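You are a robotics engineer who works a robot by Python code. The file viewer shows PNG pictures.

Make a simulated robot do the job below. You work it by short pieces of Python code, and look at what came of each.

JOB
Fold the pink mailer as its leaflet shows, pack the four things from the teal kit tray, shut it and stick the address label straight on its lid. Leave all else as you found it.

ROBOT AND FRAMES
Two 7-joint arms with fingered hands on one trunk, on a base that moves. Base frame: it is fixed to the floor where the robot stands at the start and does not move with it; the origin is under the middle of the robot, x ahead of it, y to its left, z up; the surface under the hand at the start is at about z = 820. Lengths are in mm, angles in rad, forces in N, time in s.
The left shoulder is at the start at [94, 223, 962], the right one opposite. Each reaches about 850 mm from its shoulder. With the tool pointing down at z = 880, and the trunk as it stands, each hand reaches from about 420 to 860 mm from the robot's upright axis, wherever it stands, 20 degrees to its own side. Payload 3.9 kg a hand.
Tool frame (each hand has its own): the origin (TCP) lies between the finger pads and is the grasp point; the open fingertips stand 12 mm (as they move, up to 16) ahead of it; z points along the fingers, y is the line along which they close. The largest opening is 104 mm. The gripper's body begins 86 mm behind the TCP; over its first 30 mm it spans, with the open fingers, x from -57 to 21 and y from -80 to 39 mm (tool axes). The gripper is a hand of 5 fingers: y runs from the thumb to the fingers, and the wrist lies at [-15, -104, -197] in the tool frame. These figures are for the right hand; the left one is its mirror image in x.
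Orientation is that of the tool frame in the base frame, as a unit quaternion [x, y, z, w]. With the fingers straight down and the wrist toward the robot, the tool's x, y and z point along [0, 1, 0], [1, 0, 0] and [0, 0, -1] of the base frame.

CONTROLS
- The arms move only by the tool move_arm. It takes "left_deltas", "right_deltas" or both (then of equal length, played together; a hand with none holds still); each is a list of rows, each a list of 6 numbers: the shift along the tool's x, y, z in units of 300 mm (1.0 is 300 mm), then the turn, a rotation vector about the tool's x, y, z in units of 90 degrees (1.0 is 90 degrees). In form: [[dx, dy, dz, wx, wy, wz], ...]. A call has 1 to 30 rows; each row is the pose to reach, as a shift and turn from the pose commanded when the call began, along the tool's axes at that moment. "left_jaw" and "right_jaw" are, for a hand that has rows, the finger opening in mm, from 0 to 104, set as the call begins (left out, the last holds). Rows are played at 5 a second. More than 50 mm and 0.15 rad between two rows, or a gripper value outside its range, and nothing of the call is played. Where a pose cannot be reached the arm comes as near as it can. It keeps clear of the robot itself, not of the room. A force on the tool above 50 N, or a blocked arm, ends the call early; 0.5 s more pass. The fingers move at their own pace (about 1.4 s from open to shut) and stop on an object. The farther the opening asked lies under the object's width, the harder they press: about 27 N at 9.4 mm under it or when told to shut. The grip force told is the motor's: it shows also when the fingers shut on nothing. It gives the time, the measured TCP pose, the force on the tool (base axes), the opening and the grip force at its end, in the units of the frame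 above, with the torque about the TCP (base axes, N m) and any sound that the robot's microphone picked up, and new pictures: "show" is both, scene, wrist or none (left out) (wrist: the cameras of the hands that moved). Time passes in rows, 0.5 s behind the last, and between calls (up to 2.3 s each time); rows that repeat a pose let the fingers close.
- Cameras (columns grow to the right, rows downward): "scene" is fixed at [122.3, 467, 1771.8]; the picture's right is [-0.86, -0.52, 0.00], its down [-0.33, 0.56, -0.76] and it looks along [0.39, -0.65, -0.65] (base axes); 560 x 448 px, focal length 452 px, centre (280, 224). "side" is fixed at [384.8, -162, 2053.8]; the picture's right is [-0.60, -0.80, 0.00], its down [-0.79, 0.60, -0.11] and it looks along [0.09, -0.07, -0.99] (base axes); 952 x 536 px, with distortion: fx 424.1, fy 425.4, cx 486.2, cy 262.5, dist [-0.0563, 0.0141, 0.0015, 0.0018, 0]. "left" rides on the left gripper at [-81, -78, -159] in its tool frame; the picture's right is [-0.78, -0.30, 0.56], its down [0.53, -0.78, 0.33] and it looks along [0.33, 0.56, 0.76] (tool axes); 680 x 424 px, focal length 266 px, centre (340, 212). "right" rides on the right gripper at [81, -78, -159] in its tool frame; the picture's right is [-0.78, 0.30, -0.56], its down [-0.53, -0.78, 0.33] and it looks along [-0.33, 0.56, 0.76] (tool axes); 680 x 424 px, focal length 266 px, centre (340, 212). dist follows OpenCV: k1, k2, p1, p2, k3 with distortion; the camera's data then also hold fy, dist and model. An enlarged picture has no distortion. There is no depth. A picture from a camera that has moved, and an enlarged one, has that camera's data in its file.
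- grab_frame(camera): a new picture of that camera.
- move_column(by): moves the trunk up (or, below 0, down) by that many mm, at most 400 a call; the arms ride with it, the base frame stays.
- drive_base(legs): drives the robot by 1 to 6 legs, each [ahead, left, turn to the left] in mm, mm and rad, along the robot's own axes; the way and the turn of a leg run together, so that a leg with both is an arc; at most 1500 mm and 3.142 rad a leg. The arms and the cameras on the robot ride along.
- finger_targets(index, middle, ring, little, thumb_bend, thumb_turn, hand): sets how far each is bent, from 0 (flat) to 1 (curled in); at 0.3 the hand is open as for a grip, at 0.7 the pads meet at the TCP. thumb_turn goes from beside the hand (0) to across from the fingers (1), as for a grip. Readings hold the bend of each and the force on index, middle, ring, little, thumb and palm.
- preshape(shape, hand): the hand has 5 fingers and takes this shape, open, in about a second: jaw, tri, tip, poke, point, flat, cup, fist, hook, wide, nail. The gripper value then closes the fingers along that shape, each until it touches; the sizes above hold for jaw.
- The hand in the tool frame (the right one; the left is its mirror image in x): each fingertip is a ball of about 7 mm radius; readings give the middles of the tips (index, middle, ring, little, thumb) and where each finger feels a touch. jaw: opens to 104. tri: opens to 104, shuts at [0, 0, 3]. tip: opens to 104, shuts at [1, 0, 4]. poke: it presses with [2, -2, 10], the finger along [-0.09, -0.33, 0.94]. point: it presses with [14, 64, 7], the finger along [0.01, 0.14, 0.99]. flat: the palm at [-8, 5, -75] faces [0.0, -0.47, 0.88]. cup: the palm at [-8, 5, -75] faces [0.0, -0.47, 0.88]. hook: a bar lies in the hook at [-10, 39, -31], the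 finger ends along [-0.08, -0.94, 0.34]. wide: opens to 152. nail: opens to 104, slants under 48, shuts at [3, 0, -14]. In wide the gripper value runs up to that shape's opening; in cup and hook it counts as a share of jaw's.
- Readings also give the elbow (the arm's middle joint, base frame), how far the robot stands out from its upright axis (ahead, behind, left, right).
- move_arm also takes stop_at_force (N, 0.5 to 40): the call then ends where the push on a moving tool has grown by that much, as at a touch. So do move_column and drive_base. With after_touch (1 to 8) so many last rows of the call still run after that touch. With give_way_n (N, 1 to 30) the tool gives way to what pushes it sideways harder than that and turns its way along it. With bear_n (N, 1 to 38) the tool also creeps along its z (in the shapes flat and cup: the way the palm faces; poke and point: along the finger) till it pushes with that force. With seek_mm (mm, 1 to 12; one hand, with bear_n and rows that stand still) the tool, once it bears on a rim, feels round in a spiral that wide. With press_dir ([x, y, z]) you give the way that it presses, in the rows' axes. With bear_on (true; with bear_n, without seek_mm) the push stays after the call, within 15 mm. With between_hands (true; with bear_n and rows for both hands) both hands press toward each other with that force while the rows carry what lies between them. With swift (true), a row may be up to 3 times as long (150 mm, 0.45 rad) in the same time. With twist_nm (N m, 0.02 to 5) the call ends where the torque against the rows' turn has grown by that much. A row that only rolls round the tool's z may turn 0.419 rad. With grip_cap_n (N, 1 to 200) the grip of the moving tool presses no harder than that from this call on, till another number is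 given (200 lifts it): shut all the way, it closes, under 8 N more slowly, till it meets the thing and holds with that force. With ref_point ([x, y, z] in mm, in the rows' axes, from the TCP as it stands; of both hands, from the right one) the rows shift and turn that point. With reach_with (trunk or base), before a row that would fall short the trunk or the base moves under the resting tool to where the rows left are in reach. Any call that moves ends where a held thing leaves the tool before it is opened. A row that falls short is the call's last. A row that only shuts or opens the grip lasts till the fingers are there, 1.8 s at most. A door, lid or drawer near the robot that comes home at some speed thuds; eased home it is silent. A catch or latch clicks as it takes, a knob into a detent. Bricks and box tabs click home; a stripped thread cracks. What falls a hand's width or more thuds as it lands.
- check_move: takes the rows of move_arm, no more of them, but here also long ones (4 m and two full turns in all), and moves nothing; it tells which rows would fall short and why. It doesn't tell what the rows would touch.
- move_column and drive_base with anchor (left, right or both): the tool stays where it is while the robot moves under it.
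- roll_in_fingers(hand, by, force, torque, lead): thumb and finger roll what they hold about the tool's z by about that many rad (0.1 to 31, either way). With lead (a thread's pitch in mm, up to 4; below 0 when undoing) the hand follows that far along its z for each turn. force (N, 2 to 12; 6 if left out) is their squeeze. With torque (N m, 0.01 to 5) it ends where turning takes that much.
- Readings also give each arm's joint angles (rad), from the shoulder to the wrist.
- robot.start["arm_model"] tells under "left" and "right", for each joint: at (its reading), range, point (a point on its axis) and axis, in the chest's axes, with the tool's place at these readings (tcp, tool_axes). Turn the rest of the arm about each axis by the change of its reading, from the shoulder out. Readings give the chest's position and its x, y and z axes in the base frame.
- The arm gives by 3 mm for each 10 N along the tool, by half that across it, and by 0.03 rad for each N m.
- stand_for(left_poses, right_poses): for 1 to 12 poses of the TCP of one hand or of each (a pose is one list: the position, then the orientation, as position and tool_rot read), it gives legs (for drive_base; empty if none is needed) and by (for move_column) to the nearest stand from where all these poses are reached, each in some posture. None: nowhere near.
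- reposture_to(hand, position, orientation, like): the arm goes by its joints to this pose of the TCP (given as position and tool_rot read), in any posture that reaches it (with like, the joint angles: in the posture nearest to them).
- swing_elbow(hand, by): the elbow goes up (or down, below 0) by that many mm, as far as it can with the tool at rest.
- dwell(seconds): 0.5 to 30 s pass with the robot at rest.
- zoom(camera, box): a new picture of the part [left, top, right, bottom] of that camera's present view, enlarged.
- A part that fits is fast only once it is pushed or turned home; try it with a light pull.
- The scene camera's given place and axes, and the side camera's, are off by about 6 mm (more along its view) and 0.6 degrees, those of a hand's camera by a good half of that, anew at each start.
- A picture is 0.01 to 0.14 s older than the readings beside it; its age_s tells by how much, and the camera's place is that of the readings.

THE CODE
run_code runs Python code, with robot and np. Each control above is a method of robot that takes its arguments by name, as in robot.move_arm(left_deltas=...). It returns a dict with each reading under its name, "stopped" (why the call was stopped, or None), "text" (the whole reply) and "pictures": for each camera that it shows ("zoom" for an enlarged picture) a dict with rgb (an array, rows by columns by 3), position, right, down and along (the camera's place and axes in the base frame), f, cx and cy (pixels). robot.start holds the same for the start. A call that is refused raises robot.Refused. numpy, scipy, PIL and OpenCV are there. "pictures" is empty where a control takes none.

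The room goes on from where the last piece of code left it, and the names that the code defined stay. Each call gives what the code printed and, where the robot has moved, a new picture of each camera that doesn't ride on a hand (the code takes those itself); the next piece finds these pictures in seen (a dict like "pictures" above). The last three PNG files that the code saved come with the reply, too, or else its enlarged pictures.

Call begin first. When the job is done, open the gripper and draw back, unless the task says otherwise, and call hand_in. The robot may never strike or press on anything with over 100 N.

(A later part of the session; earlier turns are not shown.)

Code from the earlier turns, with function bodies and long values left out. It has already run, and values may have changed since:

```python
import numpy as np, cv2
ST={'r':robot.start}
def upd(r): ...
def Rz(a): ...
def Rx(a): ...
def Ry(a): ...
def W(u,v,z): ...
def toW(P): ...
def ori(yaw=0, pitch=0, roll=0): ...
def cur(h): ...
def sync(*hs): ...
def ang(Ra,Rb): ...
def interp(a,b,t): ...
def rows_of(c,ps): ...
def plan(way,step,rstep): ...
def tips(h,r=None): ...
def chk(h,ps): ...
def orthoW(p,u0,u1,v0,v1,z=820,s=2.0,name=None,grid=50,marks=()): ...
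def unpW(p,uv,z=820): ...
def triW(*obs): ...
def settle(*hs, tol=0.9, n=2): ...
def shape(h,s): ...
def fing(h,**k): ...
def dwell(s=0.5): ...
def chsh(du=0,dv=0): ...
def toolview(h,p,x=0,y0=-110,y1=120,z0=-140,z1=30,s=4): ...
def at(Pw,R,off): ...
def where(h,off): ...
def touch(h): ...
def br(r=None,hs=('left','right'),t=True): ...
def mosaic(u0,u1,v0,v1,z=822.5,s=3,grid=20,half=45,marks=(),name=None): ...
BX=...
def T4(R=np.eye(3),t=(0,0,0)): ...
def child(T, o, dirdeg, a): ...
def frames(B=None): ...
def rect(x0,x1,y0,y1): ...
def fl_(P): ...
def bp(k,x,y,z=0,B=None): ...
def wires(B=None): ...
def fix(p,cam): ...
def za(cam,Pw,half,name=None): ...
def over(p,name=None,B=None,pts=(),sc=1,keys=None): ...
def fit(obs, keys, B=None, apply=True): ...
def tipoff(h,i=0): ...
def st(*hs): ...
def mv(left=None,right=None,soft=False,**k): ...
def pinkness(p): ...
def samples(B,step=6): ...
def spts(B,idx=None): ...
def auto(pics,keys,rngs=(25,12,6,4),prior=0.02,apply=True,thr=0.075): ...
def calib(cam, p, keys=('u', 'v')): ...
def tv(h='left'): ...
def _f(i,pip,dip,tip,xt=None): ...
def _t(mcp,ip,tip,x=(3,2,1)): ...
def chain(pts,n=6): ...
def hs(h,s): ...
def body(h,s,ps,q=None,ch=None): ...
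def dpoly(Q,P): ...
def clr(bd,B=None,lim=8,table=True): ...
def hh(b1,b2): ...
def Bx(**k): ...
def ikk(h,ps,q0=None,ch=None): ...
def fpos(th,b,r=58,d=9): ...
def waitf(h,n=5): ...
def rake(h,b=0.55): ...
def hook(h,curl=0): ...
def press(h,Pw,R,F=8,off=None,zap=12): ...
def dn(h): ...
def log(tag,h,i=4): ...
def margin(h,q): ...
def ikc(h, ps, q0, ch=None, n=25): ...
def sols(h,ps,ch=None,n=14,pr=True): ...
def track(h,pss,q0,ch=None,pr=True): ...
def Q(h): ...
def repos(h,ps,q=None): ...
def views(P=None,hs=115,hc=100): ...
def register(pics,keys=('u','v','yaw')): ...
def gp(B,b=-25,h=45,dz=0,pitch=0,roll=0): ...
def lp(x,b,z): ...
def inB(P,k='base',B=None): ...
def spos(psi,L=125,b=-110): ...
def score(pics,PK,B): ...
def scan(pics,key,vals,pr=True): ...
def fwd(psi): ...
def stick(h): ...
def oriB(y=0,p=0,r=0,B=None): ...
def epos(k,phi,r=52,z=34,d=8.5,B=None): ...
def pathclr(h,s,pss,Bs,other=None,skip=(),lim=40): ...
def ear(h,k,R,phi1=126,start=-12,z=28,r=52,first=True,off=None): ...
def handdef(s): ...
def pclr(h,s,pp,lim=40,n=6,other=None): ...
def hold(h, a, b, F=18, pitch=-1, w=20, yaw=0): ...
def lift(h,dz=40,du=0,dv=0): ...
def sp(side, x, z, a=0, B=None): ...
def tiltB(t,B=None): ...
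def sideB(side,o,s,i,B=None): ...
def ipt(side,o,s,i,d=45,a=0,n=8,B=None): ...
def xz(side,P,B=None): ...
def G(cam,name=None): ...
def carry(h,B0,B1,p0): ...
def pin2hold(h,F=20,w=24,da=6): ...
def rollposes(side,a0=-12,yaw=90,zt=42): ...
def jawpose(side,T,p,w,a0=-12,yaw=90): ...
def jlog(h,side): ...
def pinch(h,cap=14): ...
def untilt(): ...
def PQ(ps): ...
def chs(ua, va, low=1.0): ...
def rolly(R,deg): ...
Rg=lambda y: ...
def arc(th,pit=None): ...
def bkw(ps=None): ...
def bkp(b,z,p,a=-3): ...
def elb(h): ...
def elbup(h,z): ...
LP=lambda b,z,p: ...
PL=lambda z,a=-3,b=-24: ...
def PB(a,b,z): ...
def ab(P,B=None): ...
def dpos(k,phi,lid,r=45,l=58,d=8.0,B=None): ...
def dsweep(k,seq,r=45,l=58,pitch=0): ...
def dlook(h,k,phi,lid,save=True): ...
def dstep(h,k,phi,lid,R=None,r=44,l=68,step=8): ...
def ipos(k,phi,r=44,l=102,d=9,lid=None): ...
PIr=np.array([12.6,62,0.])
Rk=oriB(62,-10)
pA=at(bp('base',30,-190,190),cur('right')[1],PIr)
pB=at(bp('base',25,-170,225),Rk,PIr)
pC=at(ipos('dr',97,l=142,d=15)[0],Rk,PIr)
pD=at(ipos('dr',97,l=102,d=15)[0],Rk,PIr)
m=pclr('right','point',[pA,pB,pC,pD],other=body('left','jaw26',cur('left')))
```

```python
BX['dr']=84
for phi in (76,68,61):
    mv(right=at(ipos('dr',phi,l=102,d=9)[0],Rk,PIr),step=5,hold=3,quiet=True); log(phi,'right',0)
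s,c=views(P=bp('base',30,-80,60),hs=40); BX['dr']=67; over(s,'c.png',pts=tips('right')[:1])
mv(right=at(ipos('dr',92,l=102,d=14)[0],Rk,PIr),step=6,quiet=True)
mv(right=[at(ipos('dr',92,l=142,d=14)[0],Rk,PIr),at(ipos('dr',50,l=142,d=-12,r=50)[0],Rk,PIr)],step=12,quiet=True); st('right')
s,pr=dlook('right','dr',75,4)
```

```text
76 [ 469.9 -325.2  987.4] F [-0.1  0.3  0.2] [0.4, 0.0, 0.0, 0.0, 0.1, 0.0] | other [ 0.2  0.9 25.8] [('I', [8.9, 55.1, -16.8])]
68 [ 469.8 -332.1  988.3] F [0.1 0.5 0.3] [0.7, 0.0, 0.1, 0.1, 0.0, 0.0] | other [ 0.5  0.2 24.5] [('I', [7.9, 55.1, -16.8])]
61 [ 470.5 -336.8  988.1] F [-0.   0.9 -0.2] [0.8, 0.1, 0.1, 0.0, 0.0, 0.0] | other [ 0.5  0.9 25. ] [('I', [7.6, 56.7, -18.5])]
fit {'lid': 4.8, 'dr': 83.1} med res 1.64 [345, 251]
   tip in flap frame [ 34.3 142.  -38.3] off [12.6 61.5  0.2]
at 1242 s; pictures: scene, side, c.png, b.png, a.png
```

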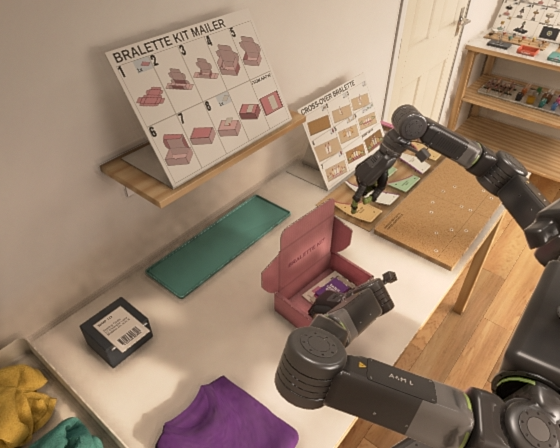

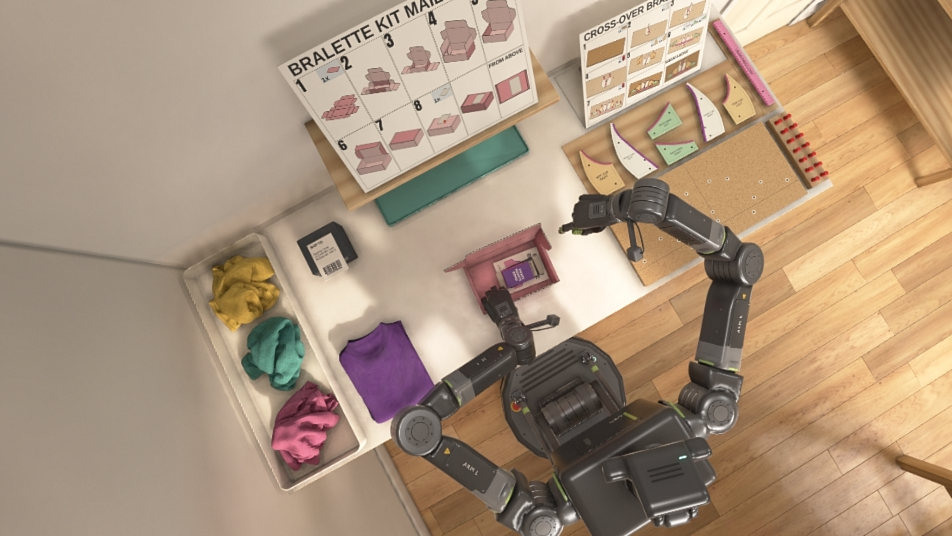

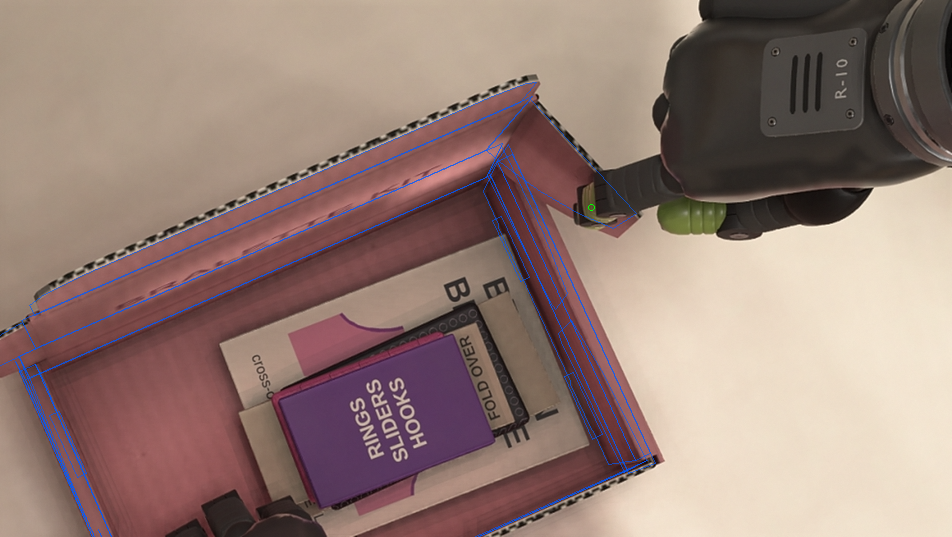

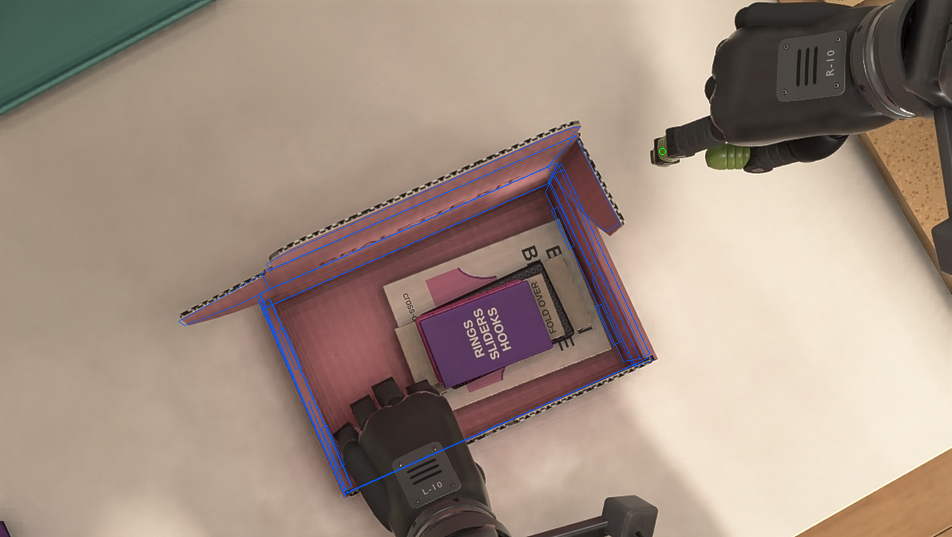

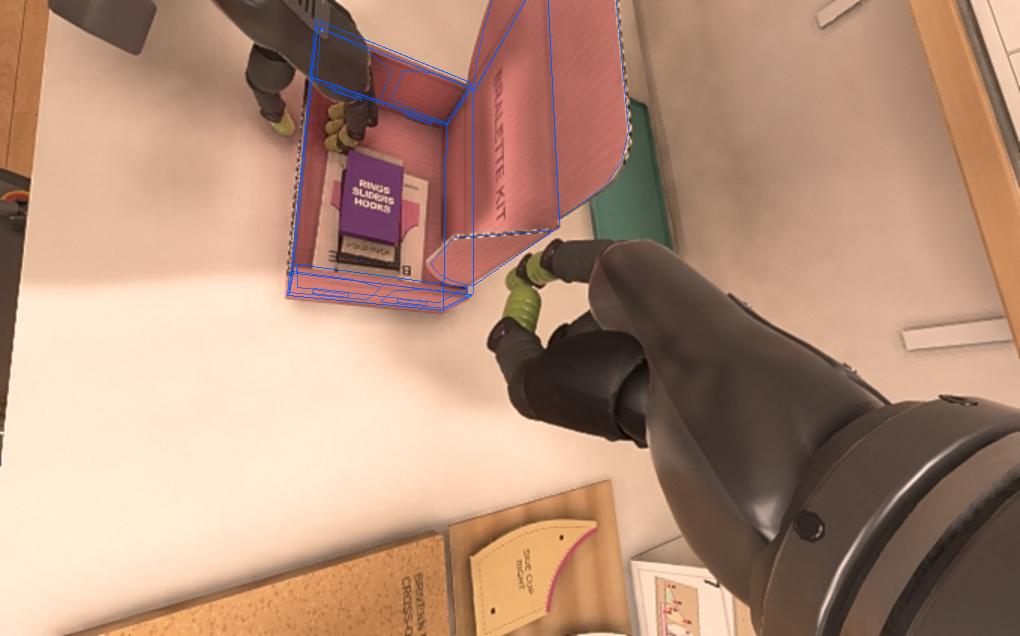

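```python
offr=np.array([-2.5,7+13,4.]); PIl=np.array([-12.6,62,0.])
for bb,yw in ((80,0),(80,8),(84,0)):
    phr=at(bp('base',-49,bb,8),oriB(yw,-1),offr); bR=body('right','jaw26',phr)
    print('hold',bb,yw,[c for c in clr(bR,lim=9) if c[1] not in('base','table')], ab(bR[0][bR[2]=='L'])[-1], ab(bR[0][bR[2]=='I'])[-1])
    for phi,lid,y in ((3,4,-35),(38,16,-35),(66,15,-35),(95,10,-30),(122,2,-20)):
        P_,B_=dpos('dl',phi,lid,44,68); ps=at(P_,oriB(y,0,-70),PIl); bL=body('left','point',ps)
        print('   ',phi,hh(bL,bR),[c for c in clr(bR,B_,lim=40) if c[1] in('dl','lid','tk')][:1],clr(bL,B_,lim=10)[:2])
chk('right',[(PB(-70,-100,1000),oriB(0,-1)),(phr[0]+[0,0,100],phr[1]),phr])
track('right',[(PB(-70,-100,1000),oriB(0,-1)),(phr[0]+[0,0,100],phr[1]),phr],Q('right'))
pss=[at(dpos('dl',phi,lid,44,68)[0],oriB(y,0,-70),PIl) for phi,lid,y in ((3,4,-35),(38,16,-35),(66,15,-35),(95,10,-30),(122,2,-20))]
p0=(PB(-30,250,960),oriB(-30,0))
track('left',[p0]+[interp(p0,pss[0],t) for t in (.25,.5,.75)]+pss,Q('left'))
for ps in pss:
    b_=body('left','point',ps); print(toW(ps[0]+ps[1]@np.array([15,-104,-197.])),(b_[0][:,2]-b_[1]).min())
```

```text
hold 80 0 [(5.6, 'li', 'I'), (5.6, 'ls', 'I'), (7.5, 'f', 'T')] [-49.8  40.5  19. ] [-49.9  88.5   9. ]
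    3 (120.2, 'I', 'palm') [] [(0.7, 'dl', 'I')]
    38 (82.2, 'I', 'palm') [] [(0.3, 'dl', 'I')]
    66 (62.6, 'I', 'palm') [] [(-0.3, 'dl', 'I')]
    95 (55.3, 'I', 'palm') [] [(-0.8, 'dl', 'I')]
    122 (46.9, 'M', 'palm') [] [(-0.9, 'dl', 'I')]
hold 80 8 [(3.9, 'li', 'I'), (3.9, 'ls', 'I'), (7.6, 'f', 'T'), (8.4, 'fl', 'I')] [-44.3  40.8  19. ] [-51.1  88.3   9. ]
    3 (121.0, 'I', 'I') [] [(0.7, 'dl', 'I')]
    38 (83.3, 'I', 'palm') [] [(0.3, 'dl', 'I')]
    66 (63.7, 'I', 'palm') [] [(-0.3, 'dl', 'I')]
    95 (56.6, 'I', 'palm') [] [(-0.8, 'dl', 'I')]
    122 (47.4, 'M', 'palm') [] [(-0.9, 'dl', 'I')]
hold 84 0 [(1.6, 'li', 'I'), (1.7, 'ls', 'I'), (6.2, 'fl', 'I'), (7.5, 'f', 'T'), (8.6, 'lo', 'I')] [-49.8  44.5  19. ] [-49.9  92.5   9. ]
    3 (118.7, 'I', 'I') [] [(0.7, 'dl', 'I')]
    38 (80.3, 'I', 'palm') [] [(0.3, 'dl', 'I')]
    66 (60.9, 'I', 'palm') [] [(-0.3, 'dl', 'I')]
    95 (54.6, 'I', 'palm') [] [(-0.8, 'dl', 'I')]
    122 (44.1, 'M', 'palm') [] [(-0.9, 'dl', 'I')]
right hand would fall short: row 2, 3 (row 2: the arm would meet the other arm; short by 19.0 mm and 0.0 rad; the last pose is in reach with the trunk moved by -100.0 mm; with reach_with the robot looks for a place from which the rows are in reach)
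right fingertips at the last pose, as now bent (base frame): [[439.0, -179.0, 833.0], [367.0, -186.0, 892.0], [361.0, -200.0, 896.0], [358.0, -212.0, 901.0], [409.0, -167.0, 861.0]]
    2.12  0.64 -1.64  2.11  1.33 -1.55  1.57 m 0.41 elbow [ 221.5 -617.2 1195.5]
    2.00  0.05 -1.73  1.69  1.23 -1.51  1.78 m 0.45 elbow [ 283.4 -433.  1178.9]
    1.74  0.04 -1.77  1.69  0.97 -1.51  1.83 m 0.44 elbow [ 297.1 -430.  1093.9]
    1.93  1.07 -1.64  1.79  1.64 -1.03  0.11 m 0.73 elbow [ 134.1  285.8 1123. ]
    1.66  0.98 -1.35  1.54  1.88 -1.15 -0.03 m 0.85 elbow [ 161.5  270.1 1082.4]
    1.47  0.85 -1.11  1.27  2.04 -1.31 -0.11 m 0.70 elbow [ 190.2  242.5 1042.5]
    1.36  0.68 -0.91  0.98  2.12 -1.48 -0.14 m 0.53 elbow [ 218.6  201.5 1007.8]
    1.33  0.49 -0.77  0.62  2.18 -1.65 -0.17 m 0.36 elbow [246.2 149.7 991.6]
    1.16  0.62 -0.69  0.98  2.19 -1.55 -0.04 m 0.45 elbow [207.9 187.5 956.2]
    1.09  0.64 -0.65  1.11  2.18 -1.50  0.01 m 0.51 elbow [194.9 194.6 943. ]
    0.99  0.66 -0.59  1.30  2.11 -1.35  0.14 m 0.66 elbow [177.  201.5 925.4]
    0.91  0.69 -0.57  1.52  1.99 -1.10  0.33 m 0.88 elbow [159.  209.2 912.7]
[548.7 173.7 999.5] 912.6226620103218
[508.4 172.9 992.6] 905.7387482000435
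[492.3 160.  989.7] 902.8520978342644
[465.7 138.3 992.9] 906.0641150558359
[431.8 109.  999.7] 912.8264528916757
at 1242 s; pictures: scene, side
```

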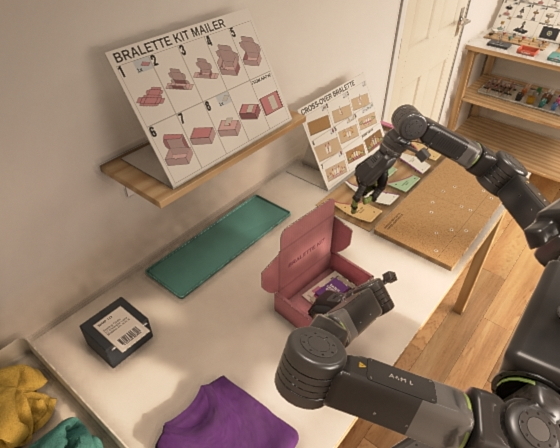

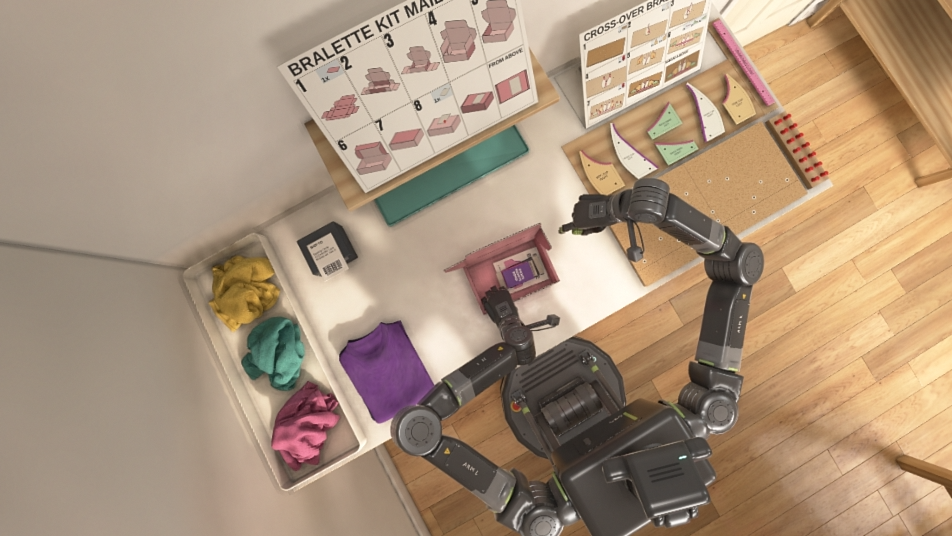

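```python
mv(right=(PB(-30,-230,1040),oriB(40,-5)),step=25,quiet=True)
lift('left',25); mv(left=(None,None),hold=2,lj=32,quiet=True); lift('left',85)
mv(left=[(PB(-55,200,960),None),(PB(-30,260,970),oriB(-30,0))],step=25); st('left')
shape('left','point'); waitf('left'); print(ST['r']['left_fingertips'])
shape('right','jaw'); waitf('right'); mv(right=(None,None),hold=6,rj=32,quiet=True)
s,c=views(hs=75,hc=75); auto([s,c],['u','v','yaw','lid','dl','dr'],rngs=(8,5,4),apply=False); over(s,'a.png')
Rl=oriB(-35,0,-70)
p_pre=at(bp('base',95,205,138),Rl,PIl)
pclr('left','point',[p_pre])
mv(left=p_pre,step=35,rstep=0.145); print(elb('left')); st('left'); print(elb('left'),Q('left'))
```

```text
L [451.3  40.6 970.7] F [-0.5 -0.4  0.3] w 31.6 ff [0.1, 0.1, 0.1, 0.0, 0.0, 0.0] err [ 0.3 -0.1  0.7] 
[[-13.1, 62.7, -0.4], [9.6, -7.4, -58.4], [24.4, -8.6, -63.4], [37.1, -10.9, -67.1], [-18.3, 31.1, -27.4]]
fit {'u': 454.1, 'v': -219.5, 'yaw': -5.8, 'lid': 4.6, 'dl': 5.7, 'dr': 80.4} med res 0.87 [379, 205]
left clear [(37.8, 'dl', 'I')]
L [519.5  18.6 948.3] F [-0.2 -0.2  0.2] w 95.9 ff [0.1, 0.0, 0.0, 0.0, 0.0, 0.0] err [-6.2  1.3  0.6] 
  >> left hand out of reach, approached as far as the arm can: row 9 (row 9: the arm is stretched; short by 7.0 mm and 0.087 rad)
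Traceback (most recent call last):
  File "code210", line 10, in <module>
    mv(left=p_pre,step=35,rstep=0.145); print(elb('left')); st('left'); print(elb('left'),Q('left'))
    ~~^^^^^^^^^^^^^^^^^^^^^^^^^^^^^^^^
RuntimeError: short of reach
at 1265 s; pictures: scene, side, a.png
```

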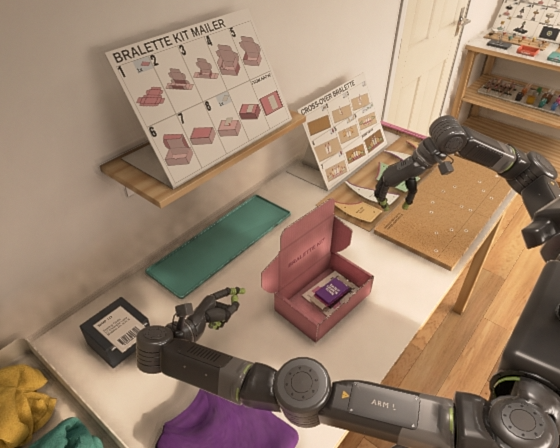

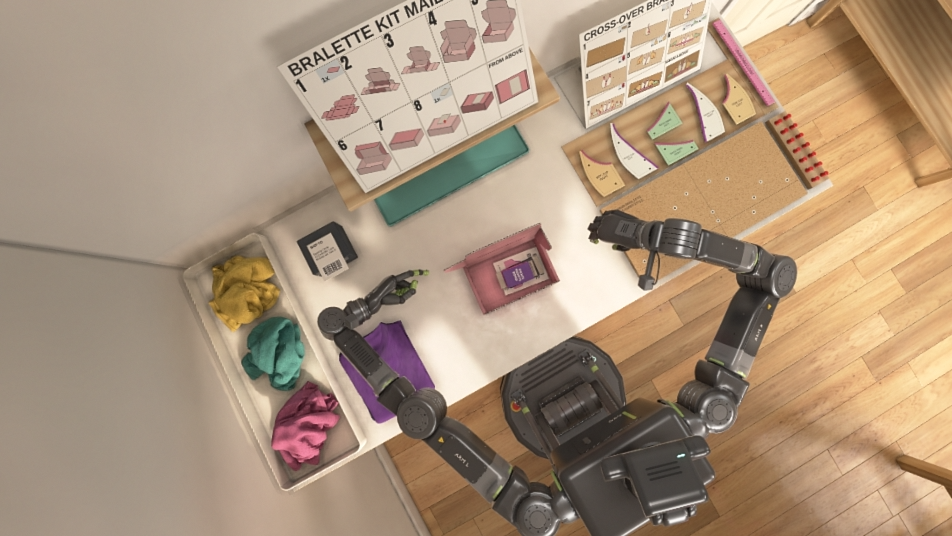

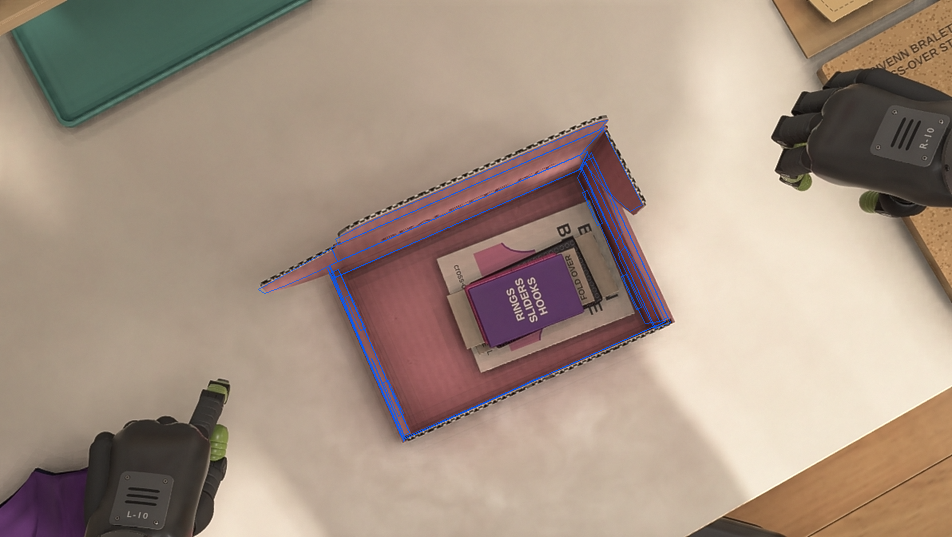

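```python
sync('left'); Rl=oriB(-22,0,-70)
p_pre=at(bp('base',95,200,138),Rl,PIl)
mv(left=p_pre,step=30); st('left'); print(elb('left'),Q('left'))
Rh=oriB(0,-1); P=bp('base',-49,80,1)
pa=[(PB(-75,-100,1000),oriB(10,-1)),at(P+[0,0,105],Rh,offr),at(P+[0,0,45],Rh,offr)]
m=pclr('right','jaw32',pa,other=body('left','point',cur('left')))
chk('right',pa)
assert m>2
mv(right=pa[:2],step=25); st('right'); mv(right=pa[2],step=12); st('right'); br(); print(ab(tips('right')))
over(G('right'),'a.png',sc=1.5); s,c=views(hs=60,hc=70); over(s,'b.png',pts=tips('right'))
```

```text
L [515.1   0.1 945.8] F [ 0.  -0.9 -0.6] w 95.9 ff [0.0, 0.0, 0.1, 0.1, 0.1, 0.1] err [-1.4 -1.2 -1.9] 
[ 206.6  216.5 1005.5] [ 1.4  0.8 -1.1  0.9  2.5 -1.3 -0.1]
right clear [(99,), (308.5, 'I', 'I'), (32.9, 'li', 'I'), (152.0, 'I', 'I'), (7.3, 'li', 'I'), (152.0, 'I', 'I')]
every row is in reach
right fingertips at the last pose, as now bent (base frame): [[398.0, -181.0, 868.0], [393.0, -197.0, 868.0], [392.0, -213.0, 871.0], [390.0, -229.0, 884.0], [351.0, -176.0, 870.0]]
R [ 395.  -131.1  932.6] F [0.2 0.4 0. ] w 32.5 ff [0.0, 0.1, 0.0, 0.0, 0.0, 0.0] err [0.3 1.  0.8] 
R [ 394.7 -131.5  870.5] F [ 0.3 -0.2 -0.1] w 32.5 ff [0.0, 0.0, 0.0, 0.0, 0.1, 0.1] err [-0.1  0.6 -1.3] 
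L [517.5   2.7 947.5] F [-0.1  0.  -0.4] w 95.9 ff [0.1, 0.0, 0.1, 0.0, 0.0, 0.0] err [ 1.   1.5 -0.2] 
R [ 394.5 -131.5  870.6] F [ 0.1 -0.4  0.1] w 32.5 ff [0.1, 0.0, 0.0, 0.1, 0.1, 0.0] err [-0.3  0.6 -1.2] 
[[-46.3  89.2  44.7]
 [-47.6  71.4  44.4]
 [-45.   55.9  47.4]
 [-43.3  39.5  60.3]
 [-93.3  82.8  46.1]]
at 1273 s; pictures: scene, side, a.png, b.png
```

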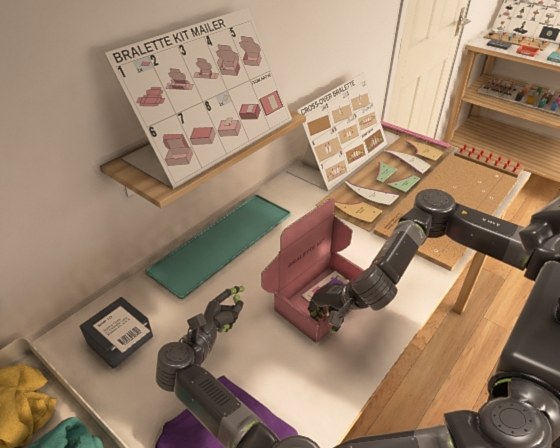

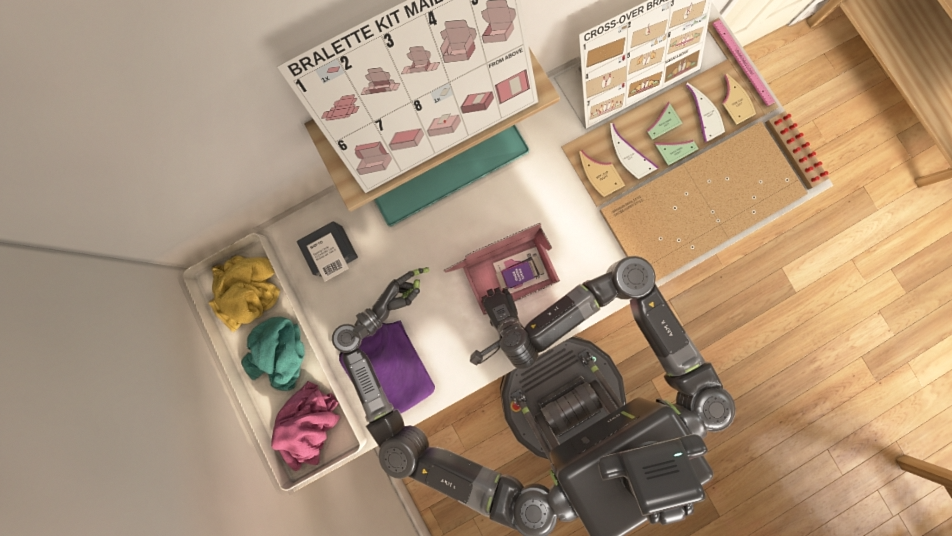

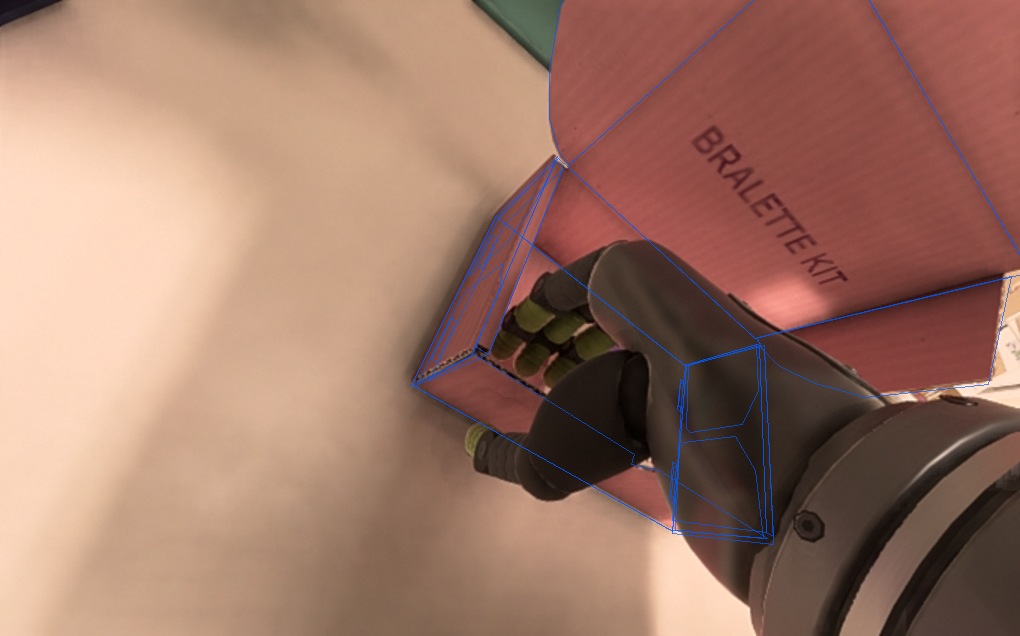

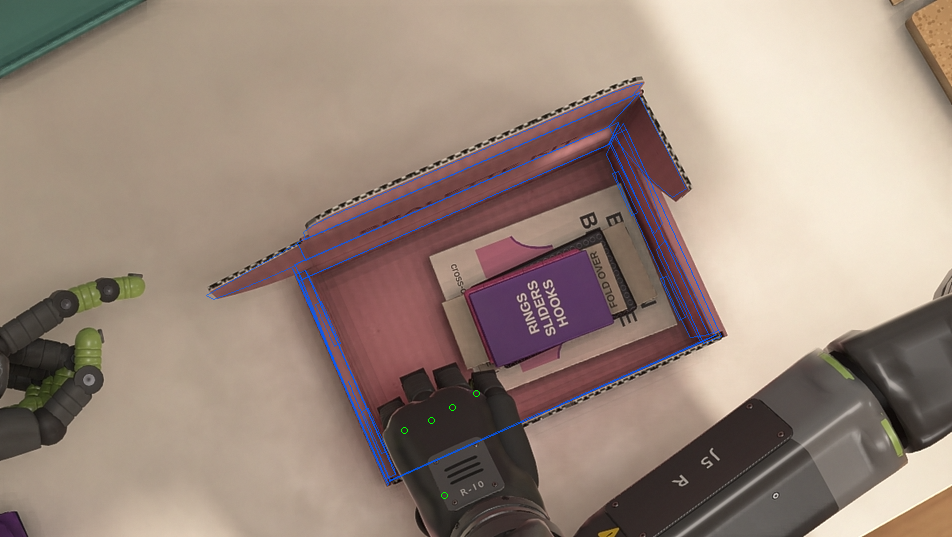

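```python
mv(right=(None,None),hold=3,rj=26,quiet=True)
mv(right=at(P+[0,0,16],Rh,offr),step=8,quiet=True)
mv(right=at(P,Rh,offr),step=2,stop_at_force=3)
mv(right=(None,None),hold=8,bear_n=25,bear_on=True,press_dir=dn('right'))
print(ab(tips('right')))
s,c=views(hs=75,hc=75); B_=auto([s,c],['u','v','yaw'],rngs=(8,5,4),apply=False)
BX['u']=B_['u']+0.5; BX['v']=B_['v']-1.5; BX['yaw']=B_['yaw']
dstep('left','dl',-8,4,step=15)
s,pr=dlook('left','dl',5,4)
```

```text
R [ 394.2 -130.5  835.5] F [-0.1 -0.3  0.5] w 27.6 ff [0.1, 0.3, 0.0, 0.0, 0.0, 0.0]  
  STOP: stopped in row 6 (right hand): the force on the tool changed by as much as was asked; the commanded pose now l
R [ 394.5 -130.5  834.8] F [-0.7 -2.1 21.3] w 25.5 ff [21.0, 4.8, 0.0, 0.0, 0.0, 0.1]   touch I:[10.2 20.1 11.6]@[ 415.7 -122.2  823.5] M:[-10.3  17.6  12.1]@[ 411.1 -142.4  822.7]
[[-50.5  90.6   9.7]
 [-48.9  73.3   9.2]
 [-48.   57.3  12.1]
 [-46.6  41.   24.9]
 [-90.3  84.1   9.7]]
fit {'u': 454.5, 'v': -219.5, 'yaw': -5.6} med res 0.78 [336, 144]
(-8, 4) [555.6 -85.3 960.1] F [ 0.  -0.2 -0.1] [0.1, 0.0, 0.1, 0.0, 0.0, 0.0] | other [-4.1 -2.6 24.6] []
     elbow [201.8 221.5 990.5] off [-13.1  62.7  -0.4]
fit {'lid': 4.8, 'dl': 3.5} med res 1.29 [357, 140]
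   tip in flap frame [ 40.8 -69.6 -17.7] off [-13.1  62.7  -0.4]
at 1282 s; pictures: scene, side, b.png, a.png
```

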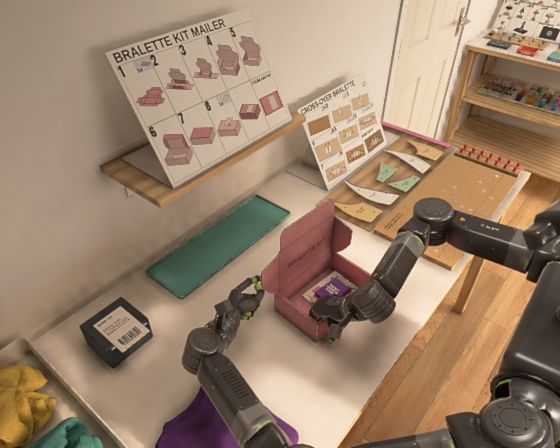

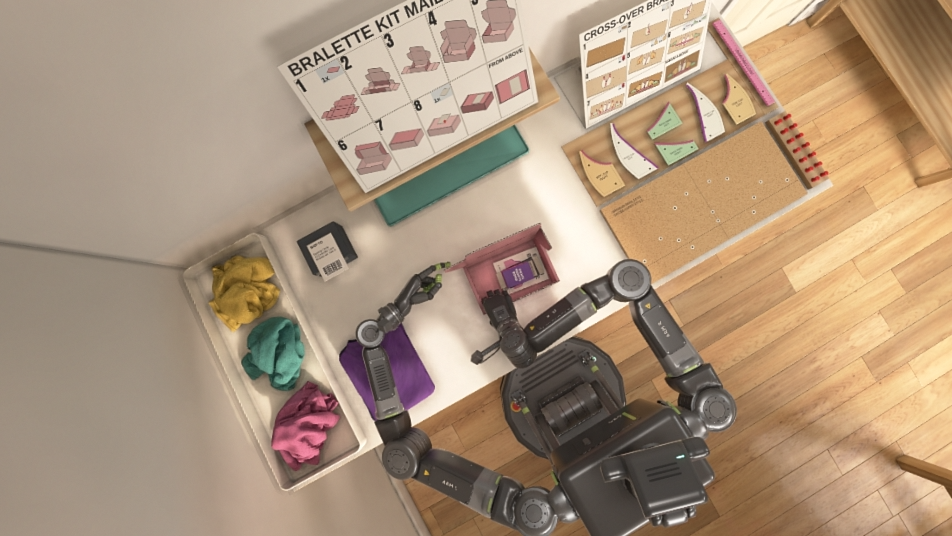

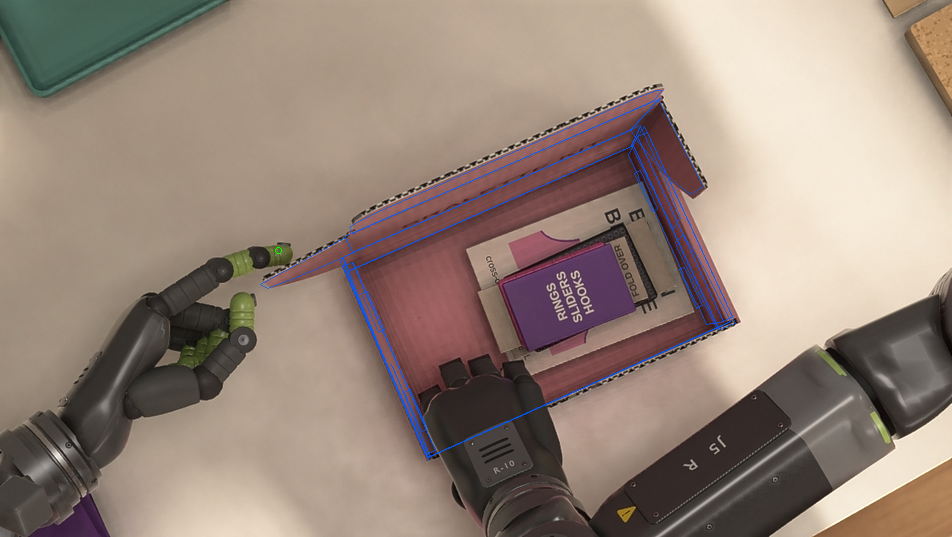

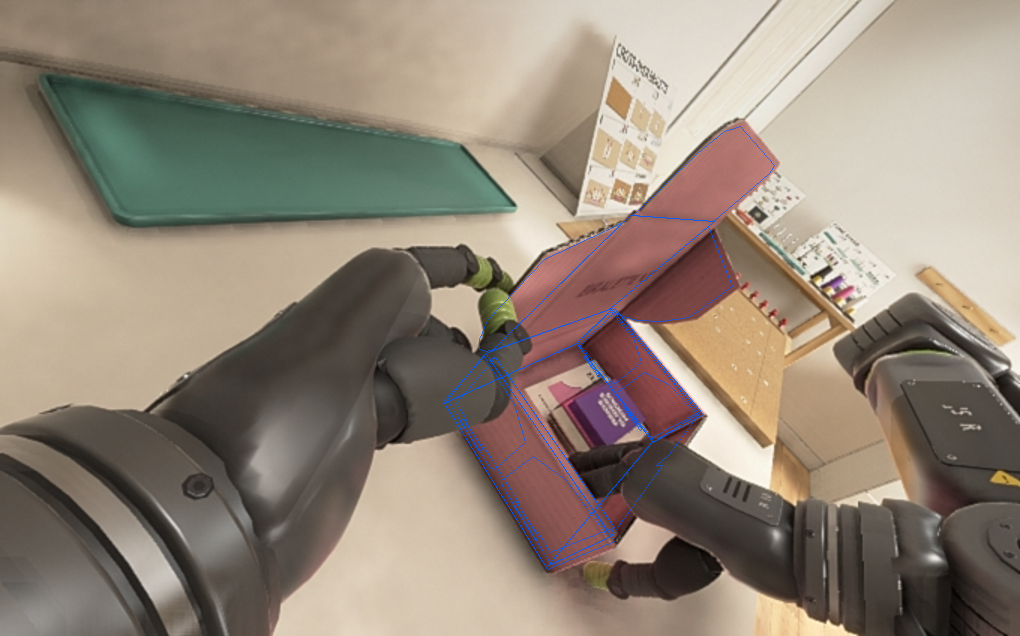

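```python
dstep('left','dl',12,8,R=oriB(-24,0,-70)); dstep('left','dl',26,13,R=oriB(-28,0,-70)); dstep('left','dl',39,16,R=oriB(-32,0,-70))
s,pr=dlook('left','dl',38,16,save=False)
dstep('left','dl',52,BX['lid']); dstep('left','dl',66,BX['lid']-1,r=43)
s,pr=dlook('left','dl',66,14)
```

```text
(12, 8) [537.9 -80.8 958.1] F [ 1.1 -0.3  0.3] [1.2, 0.0, 0.0, 0.0, 0.1, 0.0] | other [-4.  -2.7 24.8] [('I', [-14.2, 58.3, 2.4])]
     elbow [192.5 234.  989.8] off [-13.1  62.7  -0.4]
(26, 13) [522.2 -79.9 956.3] F [1.7 0.5 0.5] [1.9, 0.1, 0.1, 0.0, 0.0, 0.0] | other [-4.9 -3.6 24.9] [('I', [-14.4, 59.5, 3.7])]
     elbow [191.2 227.4 988.6] off [-14.   64.1  -0.4]
(39, 16) [508.6 -83.4 953.5] F [ 2.8  0.1 -0.3] [2.8, 0.0, 0.0, 0.1, 0.0, 0.1] | other [-5.  -1.6 25.5] [('I', [-13.1, 60.5, 4.2])]
     elbow [194.5 228.3 988.2] off [-14.5  63.   -0.5]
fit {'lid': 19.2, 'dl': 32.1} med res 1.56 [366, 181]
   tip in flap frame [ 41.1 -70.8  -8.2] off [-14.5  63.   -0.5]
(52, 19.159288379628318) [495.4 -86.6 949.5] F [3.2 0.5 0.7] [3.0, 0.0, 0.0, 0.0, 0.0, 0.1] | other [-4.  -1.8 25.4] [('I', [-15.5, 61.3, 4.3])]
     elbow [186.3 235.1 987. ] off [-14.1  61.5   0. ]
(66, 18.159288379628318) [489.1 -94.3 948.5] F [2.5 1.5 0.6] [2.8, 0.0, 0.0, 0.0, 0.0, 0.0] | other [-4.2 -3.  25. ] [('I', [-18.3, 65.3, 5.2])]
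     elbow [181.6 236.8 984.6] off [-14.1  61.5   0. ]
fit {'lid': 19.3, 'dl': 61.7} med res 1.18 [354, 179]
   tip in flap frame [ 42.2 -71.5  -7.2] off [-14.1  61.5   0. ]
at 1287 s; pictures: scene, side, b.png, a.png
```

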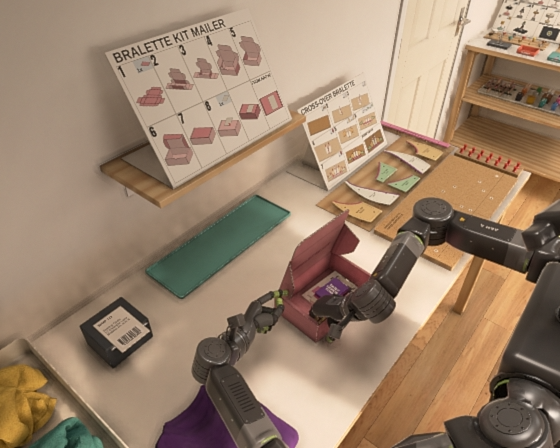

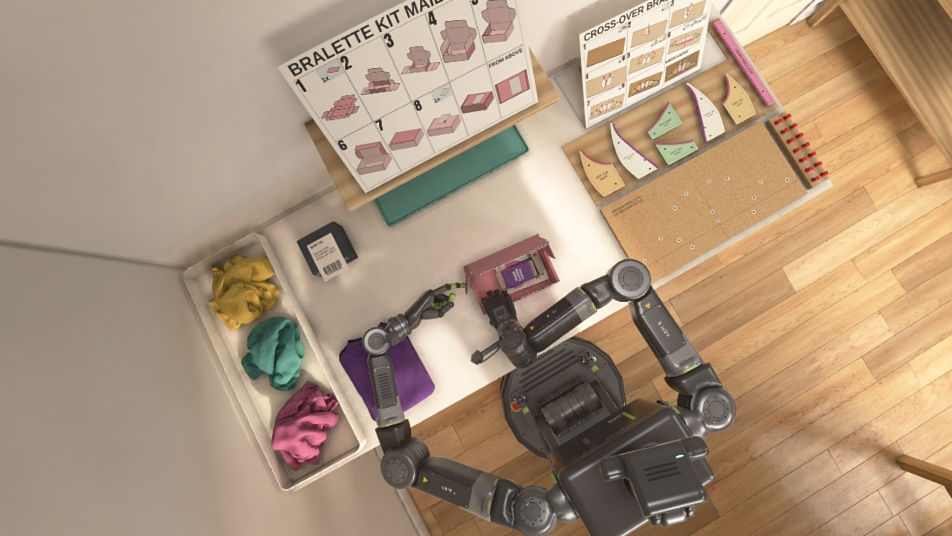

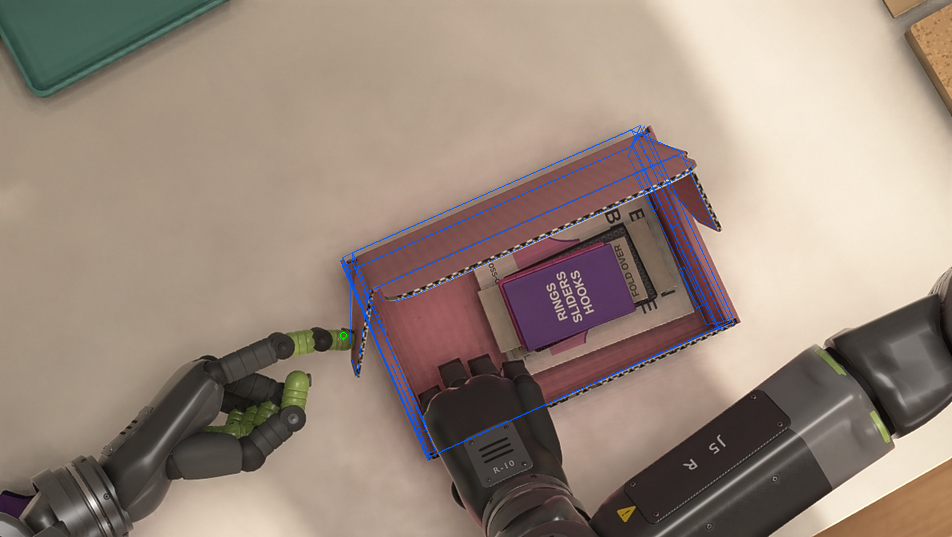

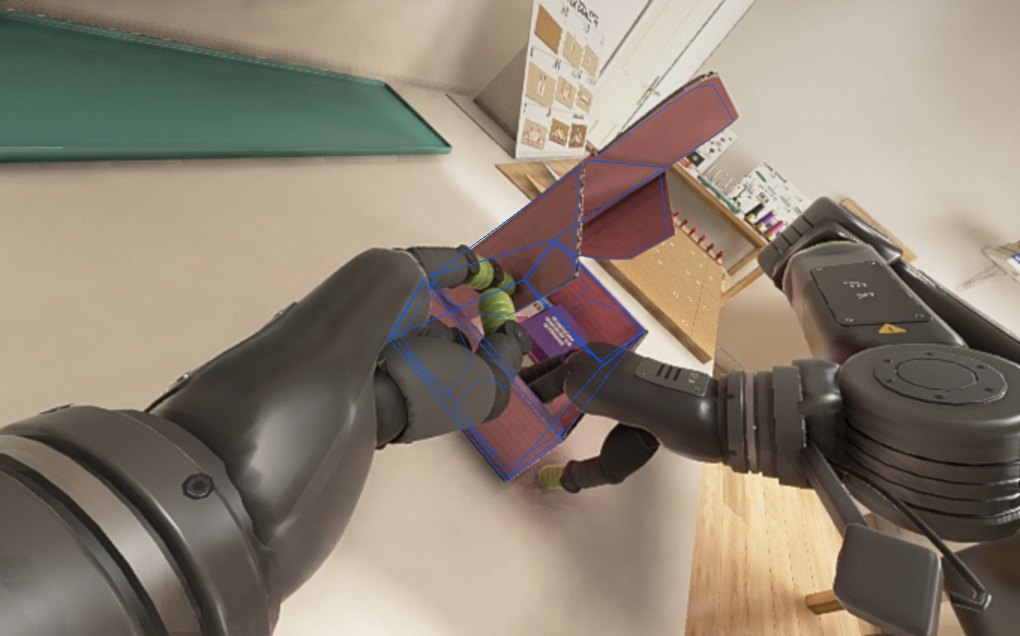

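```python
dstep('left','dl',80,16,r=43); dstep('left','dl',95,12,r=43,R=oriB(-28,0,-70))
s,pr=dlook('left','dl',93,12,save=False)
dstep('left','dl',108,BX['lid']-4,r=43,R=oriB(-24,0,-70))
s,pr=dlook('left','dl',106,8,save=False)
dstep('left','dl',120,BX['lid']-3,r=43,R=oriB(-20,0,-70))
s,pr=dlook('left','dl',118,4)
```

```text
(80, 16) [ 484.3 -104.2  949.3] F [1.6 1.9 0.6] [2.3, 0.0, 0.0, 0.0, 0.1, 0.0] | other [-3.4 -1.7 23.3] [('I', [-19.1, 67.9, 5.0])]
     elbow [182.3 235.9 984.1] off [-14.1  61.5   0. ]
(95, 12) [ 485.4 -117.9  952.6] F [0.5 2.  0.4] [2.0, 0.0, 0.0, 0.0, 0.0, 0.1] | other [-3.2 -1.9 24.9] [('I', [-19.5, 68.1, 5.8])]
     elbow [171.1 246.6 983.2] off [-14.5  62.1   0.3]
fit {'lid': 12.5, 'dl': 93.0} med res 1.47 [379, 181]
   tip in flap frame [ 42.5 -71.2  -4.8] off [-14.5  62.1   0.3]
(108, 8.48554814490162) [ 486.3 -127.5  955.6] F [ 0.3  2.  -0.1] [1.5, 0.0, 0.0, 0.0, 0.0, 0.0] | other [-3.2 -1.7 24.8] [('I', [-18.0, 65.6, 5.7])]
     elbow [166.1 247.4 983.8] off [-13.9  61.3  -0.2]
fit {'lid': 8.3, 'dl': 80.2} med res 1.31 [493, 206]
   tip in flap frame [ 43.7 -70.7  14.6] off [-13.9  61.3  -0.2]
(120, 5.340086136457323) [ 491.5 -137.2  959.1] F [-0.4  2.2 -0.3] [1.7, 0.0, 0.0, 0.1, 0.0, 0.0] | other [-2.  -1.2 23.5] [('I', [-18.7, 69.3, 5.4])]
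     elbow [160.2 254.  983.6] off [-14.2  62.8   0. ]
fit {'lid': 5.0, 'dl': 94.0} med res 1.62 [348, 183]
   tip in flap frame [ 44.4 -71.1  13. ] off [-14.2  62.8   0. ]
at 1292 s; pictures: scene, side, b.png, a.png
```

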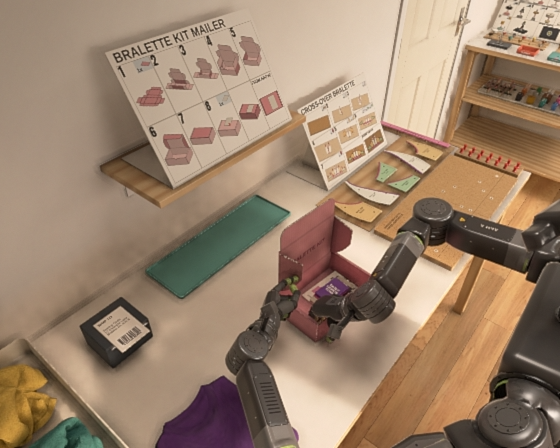

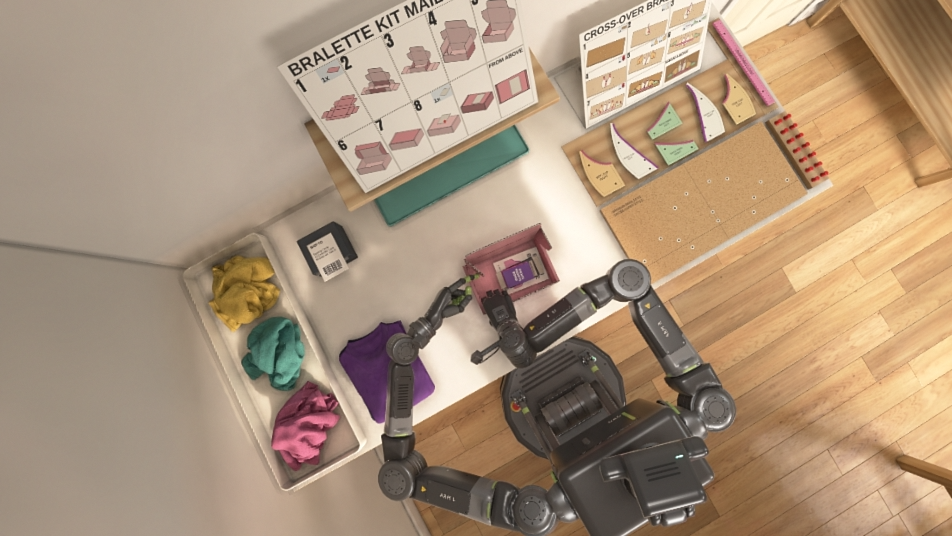

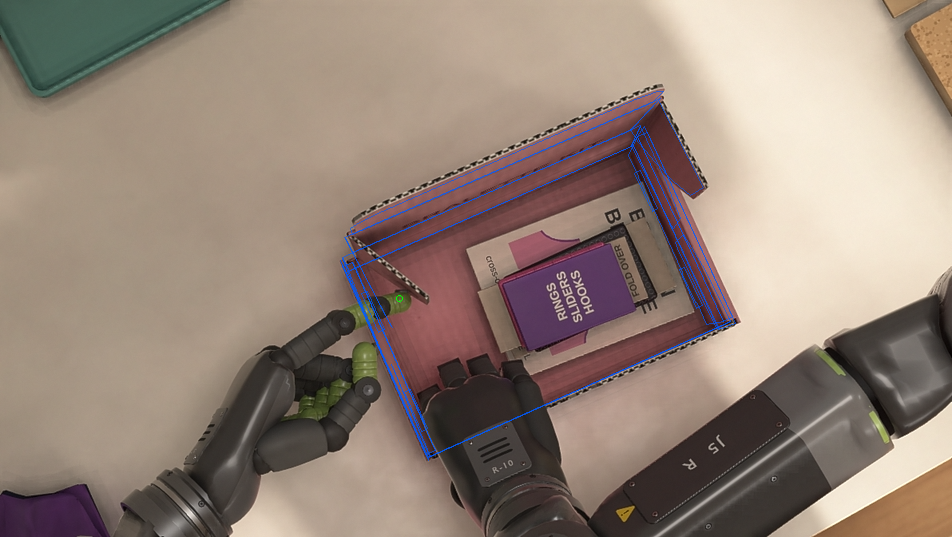

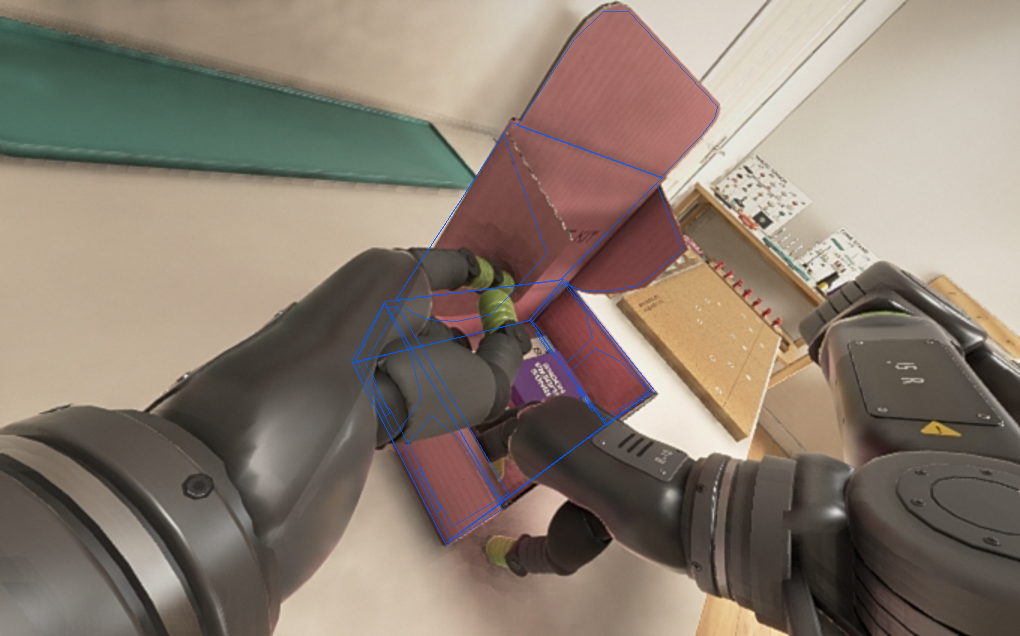

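```python
fit([(s,(428,300),'dl',58.5,-112)],['dl'])
dwell(1.5)
dstep('left','dl',100,5,r=44); dstep('left','dl',62,5,r=46); dwell(1)
s,c=views(P=bp('base',30,30,60),hs=55,hc=55); BX['dl']=85; over(s,'a.png'); over(c,'b.png'); pl=G('left'); over(pl,'c.png',sc=1.5)
```

```text
{'dl': 120.1} res [2.7]
(100, 5) [ 491.2 -122.6  957.8] F [-0.2  0.6  0. ] [0.9, 0.1, 0.0, 0.1, 0.0, 0.0] | other [-2.4 -1.6 24.4] [('I', [-19.4, 69.2, 4.3])]
     elbow [154.9 263.2 989.8] off [-14.2  62.8   0. ]
(62, 5) [501.4 -95.3 959. ] F [ 0.4 -0.   0.1] [0.0, 0.1, 0.0, 0.0, 0.0, 0.0] | other [-2.9 -2.6 24.7] []
     elbow [154.9 263.2 989.8] off [-14.2  62.8   0. ]
at 1298 s; pictures: scene, side, a.png, b.png, c.png
```

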